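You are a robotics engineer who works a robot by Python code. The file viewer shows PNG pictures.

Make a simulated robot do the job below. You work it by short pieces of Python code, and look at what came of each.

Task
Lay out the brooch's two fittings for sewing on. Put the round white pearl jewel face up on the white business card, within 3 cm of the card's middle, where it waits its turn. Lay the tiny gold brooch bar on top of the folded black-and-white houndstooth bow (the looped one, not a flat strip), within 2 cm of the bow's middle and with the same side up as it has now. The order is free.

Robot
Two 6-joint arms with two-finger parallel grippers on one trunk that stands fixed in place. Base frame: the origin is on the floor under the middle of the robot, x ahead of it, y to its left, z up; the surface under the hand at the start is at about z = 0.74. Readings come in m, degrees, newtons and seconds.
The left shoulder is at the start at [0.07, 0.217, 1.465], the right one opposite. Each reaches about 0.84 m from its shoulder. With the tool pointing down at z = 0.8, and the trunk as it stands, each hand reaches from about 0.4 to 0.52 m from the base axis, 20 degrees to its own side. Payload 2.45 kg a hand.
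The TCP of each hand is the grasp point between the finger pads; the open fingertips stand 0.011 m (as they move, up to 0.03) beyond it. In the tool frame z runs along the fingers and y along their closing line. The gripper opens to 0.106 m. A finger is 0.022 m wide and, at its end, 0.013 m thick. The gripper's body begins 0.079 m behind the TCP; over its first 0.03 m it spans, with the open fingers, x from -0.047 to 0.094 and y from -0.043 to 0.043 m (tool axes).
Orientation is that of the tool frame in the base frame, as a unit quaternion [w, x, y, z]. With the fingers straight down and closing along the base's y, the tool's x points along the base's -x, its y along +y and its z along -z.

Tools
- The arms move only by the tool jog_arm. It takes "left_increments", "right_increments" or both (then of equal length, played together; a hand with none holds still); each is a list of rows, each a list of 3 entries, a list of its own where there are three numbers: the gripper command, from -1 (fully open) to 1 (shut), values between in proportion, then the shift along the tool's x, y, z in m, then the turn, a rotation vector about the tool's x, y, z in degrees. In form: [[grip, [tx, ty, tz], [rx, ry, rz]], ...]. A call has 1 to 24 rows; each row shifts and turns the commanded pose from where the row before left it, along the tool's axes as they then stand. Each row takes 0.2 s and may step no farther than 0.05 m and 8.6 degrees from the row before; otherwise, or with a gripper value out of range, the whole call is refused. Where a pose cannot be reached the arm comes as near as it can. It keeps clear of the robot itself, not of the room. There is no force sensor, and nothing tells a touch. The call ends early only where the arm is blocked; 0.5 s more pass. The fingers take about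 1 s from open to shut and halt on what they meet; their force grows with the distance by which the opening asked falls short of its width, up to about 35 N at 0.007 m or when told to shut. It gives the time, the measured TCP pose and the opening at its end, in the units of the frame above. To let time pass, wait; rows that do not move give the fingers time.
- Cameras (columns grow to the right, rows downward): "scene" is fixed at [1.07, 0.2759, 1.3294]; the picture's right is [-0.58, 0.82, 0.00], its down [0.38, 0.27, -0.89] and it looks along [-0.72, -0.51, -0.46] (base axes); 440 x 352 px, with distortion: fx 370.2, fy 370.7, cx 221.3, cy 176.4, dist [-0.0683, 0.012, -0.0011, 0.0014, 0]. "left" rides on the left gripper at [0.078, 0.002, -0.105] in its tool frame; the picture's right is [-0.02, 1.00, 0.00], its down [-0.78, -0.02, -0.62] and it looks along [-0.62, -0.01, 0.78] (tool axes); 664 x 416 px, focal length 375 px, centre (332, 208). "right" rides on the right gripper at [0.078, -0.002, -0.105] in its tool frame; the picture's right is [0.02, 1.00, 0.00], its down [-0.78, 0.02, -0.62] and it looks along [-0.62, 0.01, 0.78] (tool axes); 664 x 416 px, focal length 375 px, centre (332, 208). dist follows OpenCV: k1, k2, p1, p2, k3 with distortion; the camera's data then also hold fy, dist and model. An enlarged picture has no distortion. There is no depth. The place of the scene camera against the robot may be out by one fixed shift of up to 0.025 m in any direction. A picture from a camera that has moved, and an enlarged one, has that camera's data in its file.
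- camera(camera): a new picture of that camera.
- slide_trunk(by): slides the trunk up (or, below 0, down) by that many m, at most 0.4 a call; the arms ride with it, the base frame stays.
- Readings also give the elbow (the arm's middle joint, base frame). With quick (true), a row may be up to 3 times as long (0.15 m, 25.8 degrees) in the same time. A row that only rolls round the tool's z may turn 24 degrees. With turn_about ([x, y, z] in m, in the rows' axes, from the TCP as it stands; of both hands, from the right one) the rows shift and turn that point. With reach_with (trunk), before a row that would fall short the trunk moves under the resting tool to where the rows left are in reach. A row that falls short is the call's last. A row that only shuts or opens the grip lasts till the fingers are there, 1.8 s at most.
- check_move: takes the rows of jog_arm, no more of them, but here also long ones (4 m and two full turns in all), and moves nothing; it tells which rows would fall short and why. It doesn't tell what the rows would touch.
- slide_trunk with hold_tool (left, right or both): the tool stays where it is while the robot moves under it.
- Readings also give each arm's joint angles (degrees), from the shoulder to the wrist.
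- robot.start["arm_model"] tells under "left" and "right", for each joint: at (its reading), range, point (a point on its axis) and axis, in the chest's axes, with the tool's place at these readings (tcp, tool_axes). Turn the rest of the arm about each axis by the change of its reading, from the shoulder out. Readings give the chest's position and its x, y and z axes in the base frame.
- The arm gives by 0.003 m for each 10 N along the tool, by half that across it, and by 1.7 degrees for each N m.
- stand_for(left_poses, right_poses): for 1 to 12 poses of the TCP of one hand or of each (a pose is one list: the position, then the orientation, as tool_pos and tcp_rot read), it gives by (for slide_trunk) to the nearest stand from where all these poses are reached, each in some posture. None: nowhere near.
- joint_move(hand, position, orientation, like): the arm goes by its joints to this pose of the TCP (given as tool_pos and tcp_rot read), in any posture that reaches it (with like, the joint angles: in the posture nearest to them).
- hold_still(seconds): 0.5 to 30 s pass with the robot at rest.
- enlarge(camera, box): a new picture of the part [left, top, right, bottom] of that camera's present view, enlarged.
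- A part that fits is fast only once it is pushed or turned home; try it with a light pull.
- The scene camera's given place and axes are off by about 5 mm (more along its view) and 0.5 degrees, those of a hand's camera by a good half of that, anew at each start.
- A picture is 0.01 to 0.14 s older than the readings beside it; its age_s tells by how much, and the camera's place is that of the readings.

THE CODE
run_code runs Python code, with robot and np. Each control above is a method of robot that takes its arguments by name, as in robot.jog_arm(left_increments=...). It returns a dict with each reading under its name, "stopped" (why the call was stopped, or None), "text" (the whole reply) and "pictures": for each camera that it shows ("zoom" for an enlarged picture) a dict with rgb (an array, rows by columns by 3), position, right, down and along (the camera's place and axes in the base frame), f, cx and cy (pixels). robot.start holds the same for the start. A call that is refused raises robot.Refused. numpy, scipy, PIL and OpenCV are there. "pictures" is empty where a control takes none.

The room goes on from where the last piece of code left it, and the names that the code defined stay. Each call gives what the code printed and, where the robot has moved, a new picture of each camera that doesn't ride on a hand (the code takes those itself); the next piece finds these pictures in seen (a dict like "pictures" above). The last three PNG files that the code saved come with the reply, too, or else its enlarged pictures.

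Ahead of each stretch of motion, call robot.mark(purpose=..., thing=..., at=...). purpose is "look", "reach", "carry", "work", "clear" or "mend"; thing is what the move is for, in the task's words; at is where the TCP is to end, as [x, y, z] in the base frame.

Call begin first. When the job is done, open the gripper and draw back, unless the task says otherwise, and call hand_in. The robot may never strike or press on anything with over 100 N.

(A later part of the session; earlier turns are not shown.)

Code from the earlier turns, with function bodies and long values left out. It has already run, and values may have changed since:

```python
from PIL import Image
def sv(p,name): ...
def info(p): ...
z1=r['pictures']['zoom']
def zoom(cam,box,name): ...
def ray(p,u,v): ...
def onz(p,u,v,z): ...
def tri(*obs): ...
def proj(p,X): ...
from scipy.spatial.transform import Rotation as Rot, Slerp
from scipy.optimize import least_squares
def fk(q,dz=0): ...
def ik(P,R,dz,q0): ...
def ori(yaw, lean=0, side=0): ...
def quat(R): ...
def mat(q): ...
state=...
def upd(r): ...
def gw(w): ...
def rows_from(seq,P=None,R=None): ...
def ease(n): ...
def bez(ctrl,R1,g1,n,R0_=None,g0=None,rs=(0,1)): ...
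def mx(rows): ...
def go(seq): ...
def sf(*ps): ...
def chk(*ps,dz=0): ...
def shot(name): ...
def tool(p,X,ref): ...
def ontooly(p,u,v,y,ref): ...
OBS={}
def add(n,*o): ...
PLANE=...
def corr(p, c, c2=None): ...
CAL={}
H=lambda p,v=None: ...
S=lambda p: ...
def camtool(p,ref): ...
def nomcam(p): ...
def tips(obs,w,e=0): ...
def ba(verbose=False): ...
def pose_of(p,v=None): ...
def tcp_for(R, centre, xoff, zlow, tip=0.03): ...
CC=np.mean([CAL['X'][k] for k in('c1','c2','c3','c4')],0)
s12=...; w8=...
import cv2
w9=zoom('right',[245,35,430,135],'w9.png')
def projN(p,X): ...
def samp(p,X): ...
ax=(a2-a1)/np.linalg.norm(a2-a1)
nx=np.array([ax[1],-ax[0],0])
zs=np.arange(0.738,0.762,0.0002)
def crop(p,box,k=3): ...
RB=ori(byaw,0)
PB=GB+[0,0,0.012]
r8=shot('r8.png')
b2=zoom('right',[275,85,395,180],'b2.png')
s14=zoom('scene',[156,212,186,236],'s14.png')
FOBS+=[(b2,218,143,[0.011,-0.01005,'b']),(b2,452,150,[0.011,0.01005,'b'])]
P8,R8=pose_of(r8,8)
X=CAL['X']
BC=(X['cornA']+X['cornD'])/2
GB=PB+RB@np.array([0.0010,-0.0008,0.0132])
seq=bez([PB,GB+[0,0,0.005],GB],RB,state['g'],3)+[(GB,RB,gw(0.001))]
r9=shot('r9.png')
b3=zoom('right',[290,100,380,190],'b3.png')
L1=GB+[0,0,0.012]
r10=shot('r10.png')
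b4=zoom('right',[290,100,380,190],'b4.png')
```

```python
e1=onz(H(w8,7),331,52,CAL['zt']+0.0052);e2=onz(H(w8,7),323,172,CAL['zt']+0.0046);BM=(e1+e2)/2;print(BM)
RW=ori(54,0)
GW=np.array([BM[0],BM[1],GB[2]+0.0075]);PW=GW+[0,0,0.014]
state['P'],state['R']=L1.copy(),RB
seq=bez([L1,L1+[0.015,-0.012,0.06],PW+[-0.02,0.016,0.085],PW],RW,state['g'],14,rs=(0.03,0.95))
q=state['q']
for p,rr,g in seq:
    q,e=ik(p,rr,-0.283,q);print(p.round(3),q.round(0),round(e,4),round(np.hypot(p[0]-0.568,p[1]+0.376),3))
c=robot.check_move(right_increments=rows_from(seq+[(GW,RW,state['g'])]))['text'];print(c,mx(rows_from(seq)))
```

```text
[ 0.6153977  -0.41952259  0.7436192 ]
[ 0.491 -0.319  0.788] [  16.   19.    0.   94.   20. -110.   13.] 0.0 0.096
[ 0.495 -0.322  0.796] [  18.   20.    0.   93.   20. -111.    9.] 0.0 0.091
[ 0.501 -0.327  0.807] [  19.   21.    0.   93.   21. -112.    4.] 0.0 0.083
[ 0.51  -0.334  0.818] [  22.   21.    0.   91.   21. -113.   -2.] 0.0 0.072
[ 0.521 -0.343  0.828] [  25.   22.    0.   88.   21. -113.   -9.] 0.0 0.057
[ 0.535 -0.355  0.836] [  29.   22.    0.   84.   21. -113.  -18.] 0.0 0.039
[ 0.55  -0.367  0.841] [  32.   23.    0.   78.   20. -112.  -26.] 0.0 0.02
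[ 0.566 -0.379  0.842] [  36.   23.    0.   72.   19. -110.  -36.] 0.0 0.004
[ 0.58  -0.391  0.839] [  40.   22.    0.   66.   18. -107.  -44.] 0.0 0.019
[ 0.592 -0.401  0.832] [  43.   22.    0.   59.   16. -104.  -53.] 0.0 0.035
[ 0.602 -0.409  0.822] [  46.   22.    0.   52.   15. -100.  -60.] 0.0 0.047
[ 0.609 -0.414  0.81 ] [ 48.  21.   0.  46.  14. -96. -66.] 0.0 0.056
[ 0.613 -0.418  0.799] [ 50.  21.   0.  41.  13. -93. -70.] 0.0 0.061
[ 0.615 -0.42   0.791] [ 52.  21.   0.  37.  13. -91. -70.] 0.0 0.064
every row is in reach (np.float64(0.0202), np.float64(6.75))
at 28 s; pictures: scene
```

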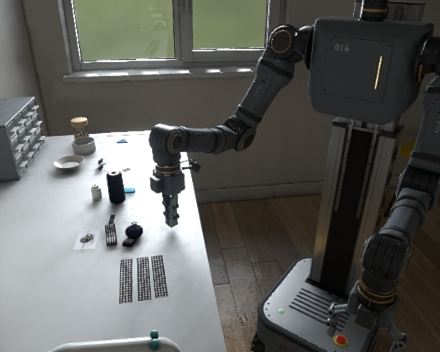

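```python
robot.mark(purpose='carry',thing='tiny gold brooch bar',at=[float(x) for x in GW])
r=go(seq);r11=shot('r11.png');print(pose_of(r11),PW)
b5=zoom('right',[232,30,442,230],'b5.png')
s17=zoom('scene',[90,214,130,250],'s17.png')
```

```text
t 31.6 stopped None P [ 0.6161 -0.4195  0.7906] zaxis [ 0.  0. -1.] yaxis [-0.8106  0.5856  0.    ] w 0.005 q [50.6, 20.9, 0.0, 39.4, 13.1, -91.7, -70.2] elbow [0.3027, -0.3246, 1.0279] chest [0.0041, -0.0005, 1.1819]
{'position': array([ 0.5716, -0.4831,  0.8971]), 'right': array([-0.8228,  0.5684,  0.0012]), 'down': array([0.4461, 0.6445, 0.621 ]), 'along': array([ 0.3523,  0.5115, -0.7837]), 'f': 375.4, 'cx': 332.0, 'cy': 208.0, 'age_s': 0.034, 'P': array([ 0.6161, -0.4195,  0.7906]), 'R': array([[-0.58558739, -0.81060928,  0.        ],
       [-0.81060928,  0.58558739,  0.        ],
       [-0.        ,  0.        , -1.        ]])}
(array([ 0.61566855, -0.41890673,  0.79198013]), array([[-5.87173526e-01, -8.09460383e-01, -1.06730168e-03],
       [-8.09459615e-01,  5.87174462e-01, -1.13264007e-03],
       [ 1.54351955e-03,  1.98881343e-04, -9.99998789e-01]])) [ 0.6153977  -0.41952259  0.7911107 ]
at 32 s; pictures: scene, r11.png, b5.png, s17.png
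```

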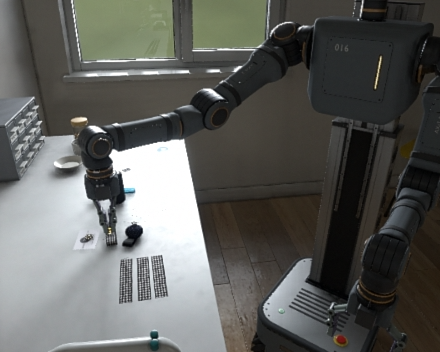

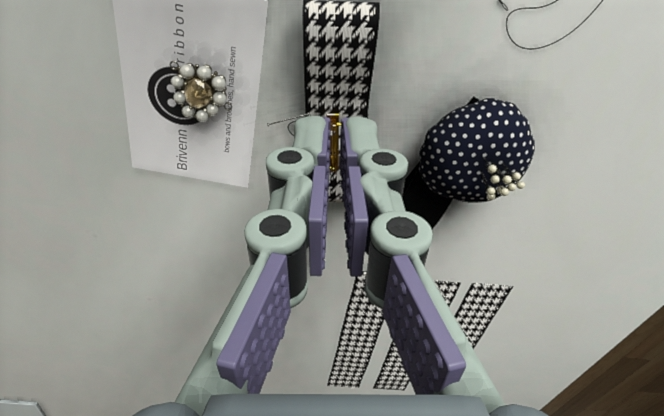

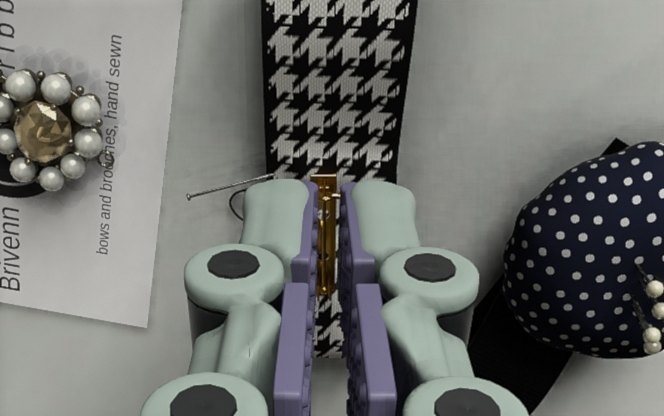

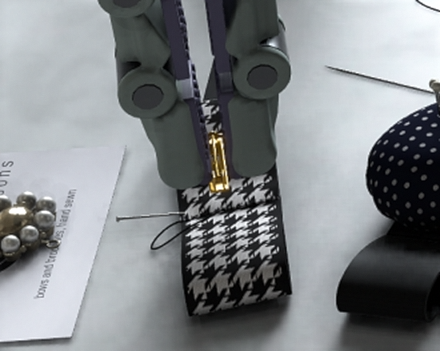

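```python
add('pinhead',(11,b5,189,196));add('c2n',(11,b5,147,328),('s',s17,73,343),('s',s12,201,284));PLANE['c2n']=0.0003
add('cornA',(9,b3,292,65));add('cornB',(9,b3,353,63));add('hole1',(9,b3,321,152));add('hole2',(9,b3,321,246));add('ear1',(9,b3,311,346));add('ear2',(9,b3,338,345))
bk={k:OBS[k] for k in('cornA','cornB','hole1','hole2','ear1','ear2')}
# the bar was nudged when gripped, so it is a separate set of points in view 9
for k in bk: OBS[k]=[o for o in OBS[k] if o[0]!=9]
ba()
P11,R11=pose_of(r11,11);print(P11,PW,CAL['zt'])
X=CAL['X'];names=['cornA','cornB','hole1','hole2','ear1','ear2'];loc=np.array([RB.T@(X[k]-[BC[0],BC[1],CAL['zt']]) for k in names])
def barpose(p,uvs):
    c=corr(nomcam(p),CAL['ch'])
    def f(x): return np.r_[(projN(c,x[:3]+Rot.from_rotvec(x[3:]).apply(loc))-uvs).ravel(),x[3:]/0.03]
    s=least_squares(f,[0,0,0.03,0,0,0],x_scale=0.001);return s.x[:3].round(4),np.degrees(s.x[3:]).round(1),np.abs(s.fun).max().round(1)
print('bar bottom centre in tool',barpose(b4,np.array([(292,65),(352,63),(321,152),(321,245),(311,346),(338,345)])))
print('check on view 8',barpose(b2,np.array([(298,45),(352,46),(324,128),(322,214),(308,303),(332,303)])))
b6=zoom('right',[290,100,380,190],'b6.png')
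print('bow middle in tool',(R11.T@(BM-P11)).round(4))
# bow height near the bar's ends, from this view against the earlier ones
V=[H(b5,11),H(w9,7)]
for s in (-0.03,-0.024,-0.018,-0.012,-0.008):
    ss,tt=np.meshgrid(np.arange(-0.003,0.0031,0.0002),np.arange(-0.008,0.0081,0.0002));best=[]
    for z in zs:
      for dt in np.arange(-0.0015,0.0016,0.0003):
        Xg=BM*[1,1,0]+(s+ss)[...,None]*ax+tt[...,None]*nx+(z-0.25*ss)[...,None]*np.array([0,0,1.])
        best.append((np.corrcoef(samp(V[0],Xg+dt*nx).ravel(),samp(V[1],Xg).ravel())[0,1],z-CAL['zt'],dt))
    print(s,np.round(max(b for b in best if np.isfinite(b[0])),4))
```

```text
hand [-0.0011  0.0024  0.0064] [-0.08  0.01  0.14] sd [0.0003 0.0004 0.0005] [0.1  0.11 0.08] scene [-0.0148  0.0012 -0.0082] [-0.14 -0.09 -0.64] table 0.7389 0.0007 tips {'b': np.float64(0.0288), 'h': np.float64(0.0285), 'j': np.float64(0.0299), 'o': np.float64(0.011)}
{0: ([0.0004, 0.0003, 0.0001], [0.09, -0.08, -0.08]), 1: ([-0.0, -0.0002, 0.0004], [0.02, -0.03, 0.02]), 2: ([-0.0002, -0.0001, 0.0], [-0.01, -0.0, -0.06]), 3: ([0.0003, 0.0001, 0.0003], [-0.05, -0.0, 0.04]), 4: ([-0.0008, -0.0, -0.0003], [0.05, 0.07, -0.01]), 5: ([0.0004, -0.0001, -0.0], [0.01, -0.07, -0.09]), 6: ([-0.0001, 0.0003, -0.0002], [-0.04, 0.09, 0.1]), 7: ([-0.0002, -0.0, -0.0006], [0.02, 0.05, -0.01]), 8: ([-0.0003, 0.0002, 0.0003], [0.01, 0.01, 0.01]), 11: ([0.0004, -0.0004, 0.0], [-0.03, -0.03, -0.01])}
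[ 0.61614492 -0.4194038   0.79201751] [ 0.6153977  -0.41952259  0.7911107 ] 0.7389100680170739
bar bottom centre in tool (array([-0.0002, -0.0009,  0.0306]), array([ 2.7,  0.7, -1.2]), np.float64(1.6))
check on view 8 (array([ 0.0013, -0.0008,  0.0444]), array([-0.4, -0.1, -0.1]), np.float64(0.6))
bow middle in tool [0.0005 0.0006 0.0484]
-0.03 [ 9.30e-01  1.17e-02 -3.00e-04]
-0.024 [ 9.291e-01  1.010e-02 -3.000e-04]
-0.018 [ 9.249e-01  8.300e-03 -3.000e-04]
-0.012 [ 9.229e-01  6.700e-03 -3.000e-04]
-0.008 [ 0.752   0.0065 -0.    ]
at 32 s; pictures: b6.png
```

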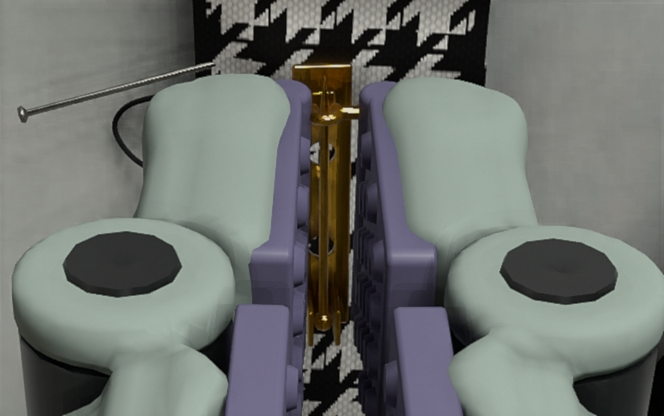

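```python
state['P'],state['R']=PW.copy(),RW
GW=PW+RW@np.array([0.0005,0.0010,0.0150]);print(GW)
robot.mark(purpose='carry',thing='tiny gold brooch bar',at=[float(x) for x in GW])
r=go(bez([PW,GW+[0,0,0.004],GW],RW,state['g'],5));r12=shot('r12.png');print(pose_of(r12),GW)
b7=zoom('right',[232,50,442,230],'b7.png')
b8=zoom('right',[290,100,380,190],'b8.png')
s18=zoom('scene',[96,220,126,244],'s18.png')
```

```text
[ 0.61429479 -0.41933931  0.7761107 ]
t 33.0 stopped None P [ 0.6144 -0.4185  0.7766] zaxis [ 0.  0. -1.] yaxis [-0.8106  0.5856  0.    ] w 0.005 q [50.7, 20.5, 0.0, 36.7, 12.8, -89.1, -70.5] elbow [0.3026, -0.3198, 1.0309] chest [0.0041, -0.0005, 1.1819]
{'position': array([ 0.571 , -0.483 ,  0.8812]), 'right': array([-0.8239,  0.5666,  0.0017]), 'down': array([0.445 , 0.6453, 0.6211]), 'along': array([ 0.3509,  0.5125, -0.7837]), 'f': 375.4, 'cx': 332.0, 'cy': 208.0, 'age_s': 0.019, 'P': array([ 0.6144, -0.4185,  0.7766]), 'R': array([[-0.58558739, -0.81060928,  0.        ],
       [-0.81060928,  0.58558739,  0.        ],
       [-0.        ,  0.        , -1.        ]])}
(array([ 0.61489133, -0.41867997,  0.77608347]), array([[-5.85455461e-01, -8.10703266e-01, -1.45512704e-03],
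       [-8.10703158e-01,  5.85456849e-01, -8.16477080e-04],
       [ 1.51383473e-03,  7.01665122e-04, -9.99998608e-01]])) [ 0.61429479 -0.41933931  0.7761107 ]
at 33 s; pictures: scene, b7.png, b8.png, s18.png
```

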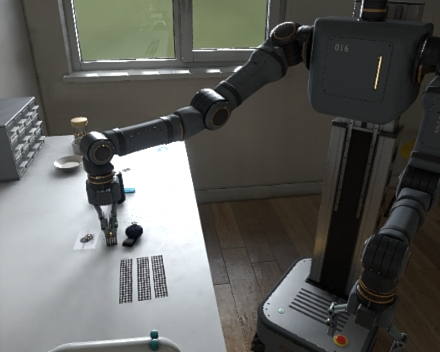

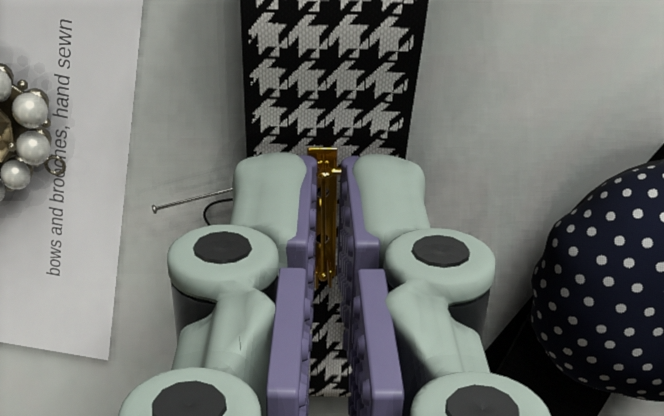

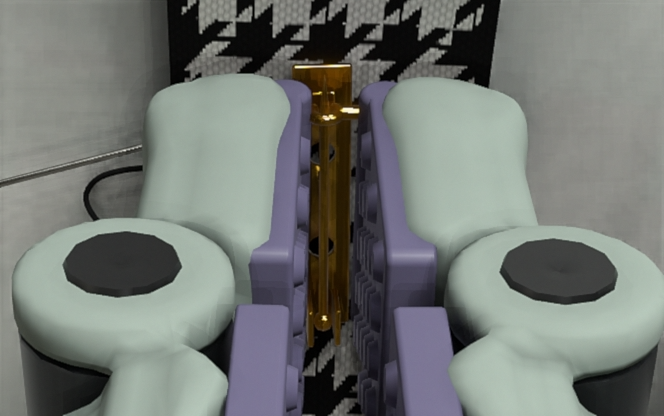

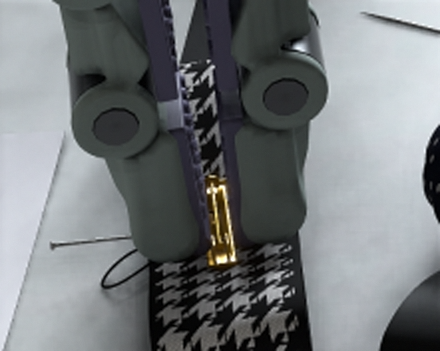

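```python
add('pinhead',(12,b7,155,208));add('c2n',(12,b7,109,360))
ba()
P12,R12=pose_of(r12,12);print(P12,GW,'bar bottom above table',P12[2]-0.0307-CAL['zt'])
# direct: fit the camera's shift so that the bow's texture matches the hover picture
prof=lambda s:np.interp(s,[-0.039,-0.036,-0.03,-0.024,-0.018,-0.012],[0.0128,0.0126,0.0116,0.0100,0.0082,0.0066])
ss,tt=np.meshgrid(np.arange(-0.034,-0.016,0.0002),np.arange(-0.0135,0.0135,0.0002))
Xg=BM*[1,1,0]+ss[...,None]*ax+tt[...,None]*nx+(CAL['zt']+prof(ss))[...,None]*np.array([0,0,1.])
A=samp(H(b5,11),Xg).ravel()
from scipy.optimize import minimize
m=minimize(lambda x:-np.corrcoef(A,samp(H(b7,12),Xg+x*1e-3).ravel())[0,1],[0,0,0],method='Nelder-Mead',options=dict(initial_simplex=np.r_[np.zeros((1,3)),np.eye(3)*0.5]))
print(m.x,m.fun)
```

```text
hand [-0.0011  0.0025  0.0064] [-0.06 -0.01  0.14] sd [0.0003 0.0004 0.0005] [0.1  0.11 0.08] scene [-0.0146  0.0015 -0.0078] [-0.13 -0.1  -0.63] table 0.7388 0.0007 tips {'b': np.float64(0.0288), 'h': np.float64(0.0285), 'j': np.float64(0.0299), 'o': np.float64(0.011)}
{0: ([0.0004, 0.0003, 0.0001], [0.1, -0.07, -0.08]), 1: ([-0.0001, -0.0002, 0.0003], [0.02, -0.03, 0.02]), 2: ([-0.0003, -0.0001, 0.0], [-0.01, -0.0, -0.07]), 3: ([0.0003, 0.0001, 0.0003], [-0.05, 0.0, 0.04]), 4: ([-0.0008, -0.0, -0.0004], [0.05, 0.07, -0.02]), 5: ([0.0002, -0.0002, -0.0001], [0.01, -0.06, -0.09]), 6: ([-0.0002, 0.0002, -0.0002], [-0.04, 0.1, 0.09]), 7: ([-0.0002, -0.0001, -0.0006], [0.02, 0.06, -0.01]), 8: ([-0.0004, 0.0002, 0.0002], [0.01, 0.01, 0.0]), 11: ([0.0002, -0.0006, 0.0001], [-0.02, -0.03, 0.04]), 12: ([0.0007, 0.0003, 0.0002], [0.01, -0.04, -0.05])}
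[ 0.61578275 -0.41835385  0.77636321] [ 0.61429479 -0.41933931  0.7761107 ] bar bottom above table 0.0068158234815115515
[ 0.83251404  0.80289862 -2.04018001] -0.9767591426283182
at 33 s; pictures: none, as the robot has not moved
```

```python
def grid(p,box,z,step=1):
    uu,vv=np.meshgrid(np.arange(box[0],box[2],step),np.arange(box[1],box[3],step))
    d=p['along']+p['right']*((uu-p['cx'])/p['f'])[...,None]+p['down']*((vv-p['cy'])/p['f'])[...,None]
    return p['position']+d*((z-p['position'][2])/d[...,2])[...,None]
zt=CAL['zt']
h11=H(r11,11);hb5=H(b5,11)
regs=[(hb5,b7,grid(hb5,(95,60,160,320),zt+0.0003)),(h11,r12,grid(h11,(125,128,240,183),zt+0.0003,0.5)),(h11,r12,grid(h11,(465,280,515,310),zt+0.0005,0.5)),(h11,r12,grid(h11,(328,335,372,372),zt+0.0005,0.5)),(hb5,b7,Xg)]
As=[cv2.GaussianBlur(samp(a,G),(0,0),1.0).ravel() for a,b,G in regs]
def cc(x,use):
    c2=CAL['cv'][12]+np.r_[x[:3]*1e-3,np.radians(x[3:]*0.3)]
    return [np.corrcoef(As[i],cv2.GaussianBlur(samp(corr(regs[i][1],CAL['ch'],c2),regs[i][2]),(0,0),1.0).ravel())[0,1] for i in use]
for use in ([0,1,2,3],[0,1,2,3,4]):
    m=minimize(lambda x:-sum(cc(x,use))+1e-3*np.sum(x[3:]**2),np.zeros(6),method='Powell')
    m=minimize(lambda x:-sum(cc(x,use))+1e-3*np.sum(x[3:]**2),m.x,method='Nelder-Mead',options=dict(initial_simplex=m.x+np.r_[np.zeros((1,6)),np.eye(6)*0.5],maxfev=3000))
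    CAL['cv']['t']=CAL['cv'][12]+np.r_[m.x[:3]*1e-3,np.radians(m.x[3:]*0.3)]
    print(use,m.x.round(2),np.round(cc(m.x,range(5)),3),pose_of(r12,'t')[0]-pose_of(r11,11)[0],'commanded',GW-PW)
```

```text
[0, 1, 2, 3] [-0.57 -0.42  0.78 -0.    0.16 -0.07] [0.986 0.986 0.99  0.981 0.976] [-0.00076426  0.00071215 -0.01499333] commanded [-0.00110291  0.00018328 -0.015     ]
[0, 1, 2, 3, 4] [-0.48 -0.43  0.81 -0.    0.24 -0.04] [0.985 0.986 0.989 0.981 0.979] [-0.00072224  0.00070895 -0.01497782] commanded [-0.00110291  0.00018328 -0.015     ]
at 33 s; pictures: none, as the robot has not moved
```

```python
state['P'],state['R']=GW.copy(),RW
g=gw(0.014)
END=np.array([0.600,-0.425,0.865])
path=bez([GW,GW+[0,0,0.055],END],RW,g,8,g0=g)
path=[(p,rr,g if p[2]<0.815 else float(np.interp(p[2],[0.805,0.858],[g,-1]))) for p,rr,_ in path]
seq=[(GW,RW,g)]+path
print([(round(p[2],3),round(x,2)) for p,_,x in seq])
c=robot.check_move(right_increments=rows_from(seq))['text'];print(c,mx(rows_from(seq)))
if 'every row' in c:
    robot.mark(purpose='clear',thing='tiny gold brooch bar',at=[float(x) for x in END])
    r=go(seq);r13=shot('r13.png')
    uv=proj(H(r13),BM);print(uv)
    b9=zoom('right',[int(uv[0]-60),int(uv[1]-38),int(uv[0]+60),int(uv[1]+38)],'b9.png')
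    s19=zoom('scene',[72,214,128,256],'s19.png')
```

```text
[(np.float64(0.776), 0.74), (np.float64(0.784), 0.74), (np.float64(0.796), 0.74), (np.float64(0.811), 0.74), (np.float64(0.826), 0.05), (np.float64(0.84), -0.4), (np.float64(0.851), -0.78), (np.float64(0.86), -1.0), (np.float64(0.865), -1.0)]
every row is in reach (np.float64(0.0152), np.float64(0.0))
t 35.8 stopped None P [ 0.5993 -0.4244  0.8644] zaxis [ 1.8e-03  9.0e-04 -1.0e+00] yaxis [-0.8101  0.5863 -0.0009] w 0.106 q [47.3, 24.5, 0.0, 57.1, 17.1, -106.1, -67.8] elbow [0.2921, -0.3395, 1.0225] chest [0.004, -0.0006, 1.1819]
{'position': array([ 0.5558, -0.4889,  0.9702]), 'right': array([-0.8232,  0.5678, -0.0024]), 'down': array([0.4441, 0.6465, 0.6204]), 'along': array([ 0.3538,  0.5095, -0.7844]), 'f': 375.4, 'cx': 332.0, 'cy': 208.0, 'age_s': 0.022, 'P': array([ 0.5993, -0.4244,  0.8644]), 'R': array([[-5.86323205e-01, -8.10075262e-01,  1.78038519e-03],
       [-8.10075262e-01,  5.86325203e-01,  9.09175378e-04],
       [-1.78038519e-03, -9.09175378e-04, -9.99998002e-01]])}
[318.56136197  89.39813385]
at 36 s; pictures: scene, r13.png, b9.png, s19.png
```

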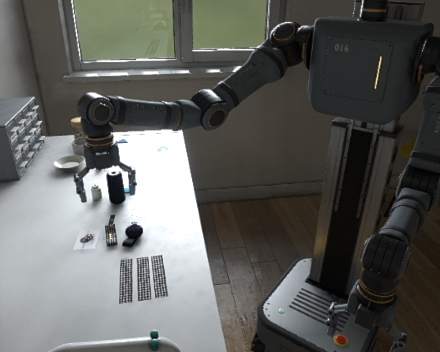

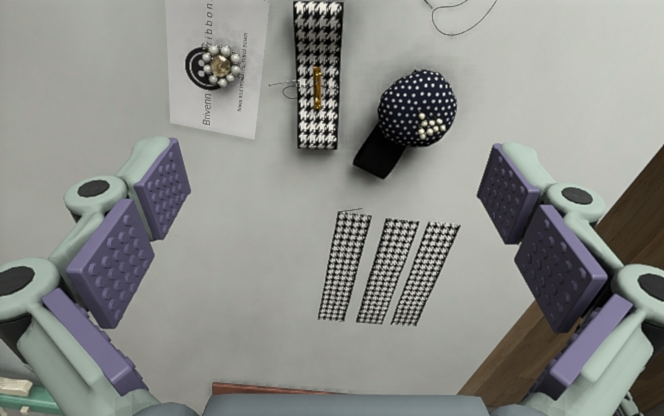

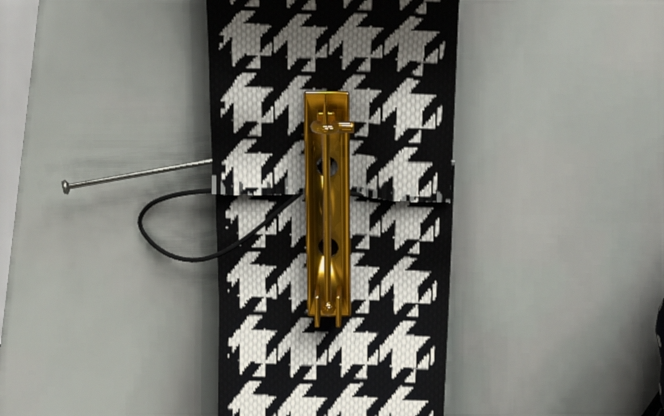

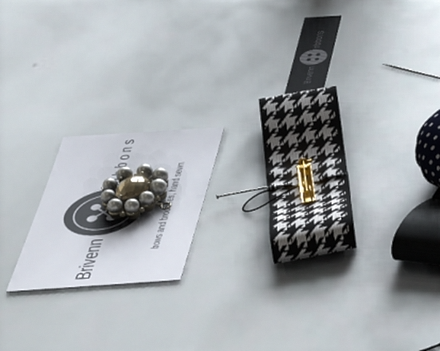

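```python
zt=CAL['zt']
bc=(onz(H(b9),326,92,zt+0.0073)+onz(H(b9),328,316,zt+0.0073))/2
bowc=(onz(H(r13),318,2,zt+0.009)+onz(H(r13),317,149,zt+0.008))/2
print('bar to bow middle',np.linalg.norm((bc-bowc)[:2]).round(4),'to seam',np.linalg.norm((bc-BM)[:2]).round(4))
cn=np.mean([onz(S(s19),u,v,zt) for u,v in [(64,136),(224,127),(181,280),(7,291)]],0);jn=onz(H(r13),221,66,zt+0.006)
print('jewel to card middle',np.linalg.norm((cn-jn)[:2]).round(4),'card moved',np.linalg.norm((cn-CC)[:2]).round(4))
s20=zoom('scene',[60,170,220,310],'s20.png')
c=Image.new('RGB',(880,351));c.paste(Image.fromarray(z1['rgb'].astype(np.uint8)),(0,0));c.paste(Image.fromarray(s20['rgb'].astype(np.uint8)),(440,0));c.save('c.png')
j9=zoom('right',[160,0,360,150],'j9.png')
```

```text
bar to bow middle 0.0031 to seam 0.0014
jewel to card middle 0.0057 card moved 0.0033
at 36 s; pictures: s20.png, c.png, j9.png
```

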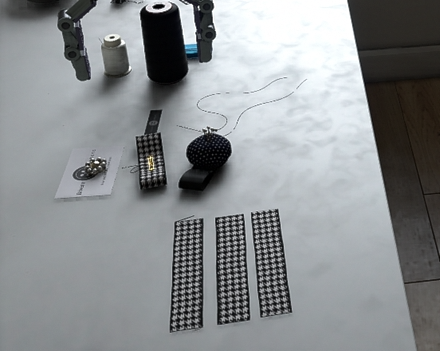

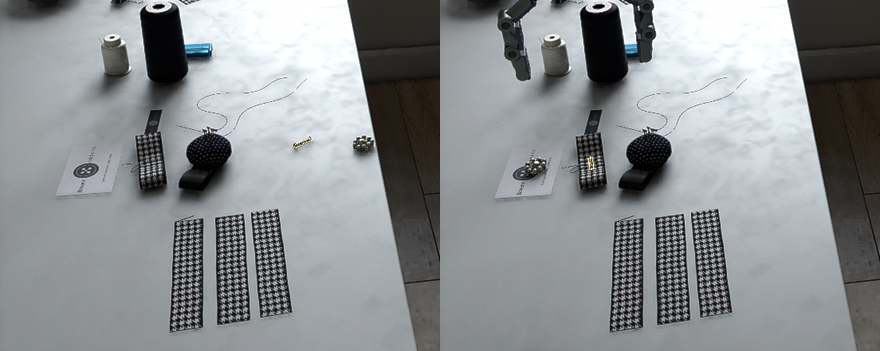

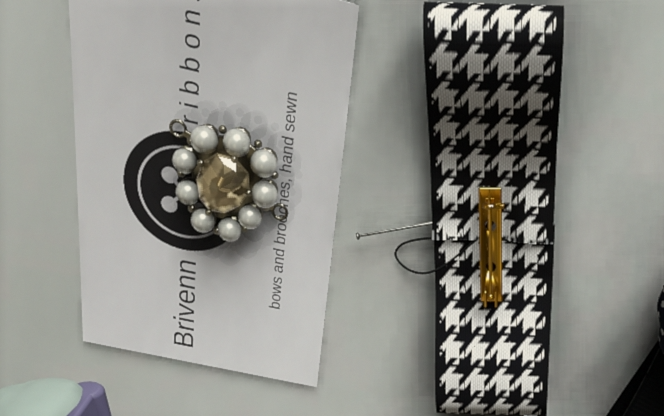

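Request:
hand_in()

```text
Handed in.
```

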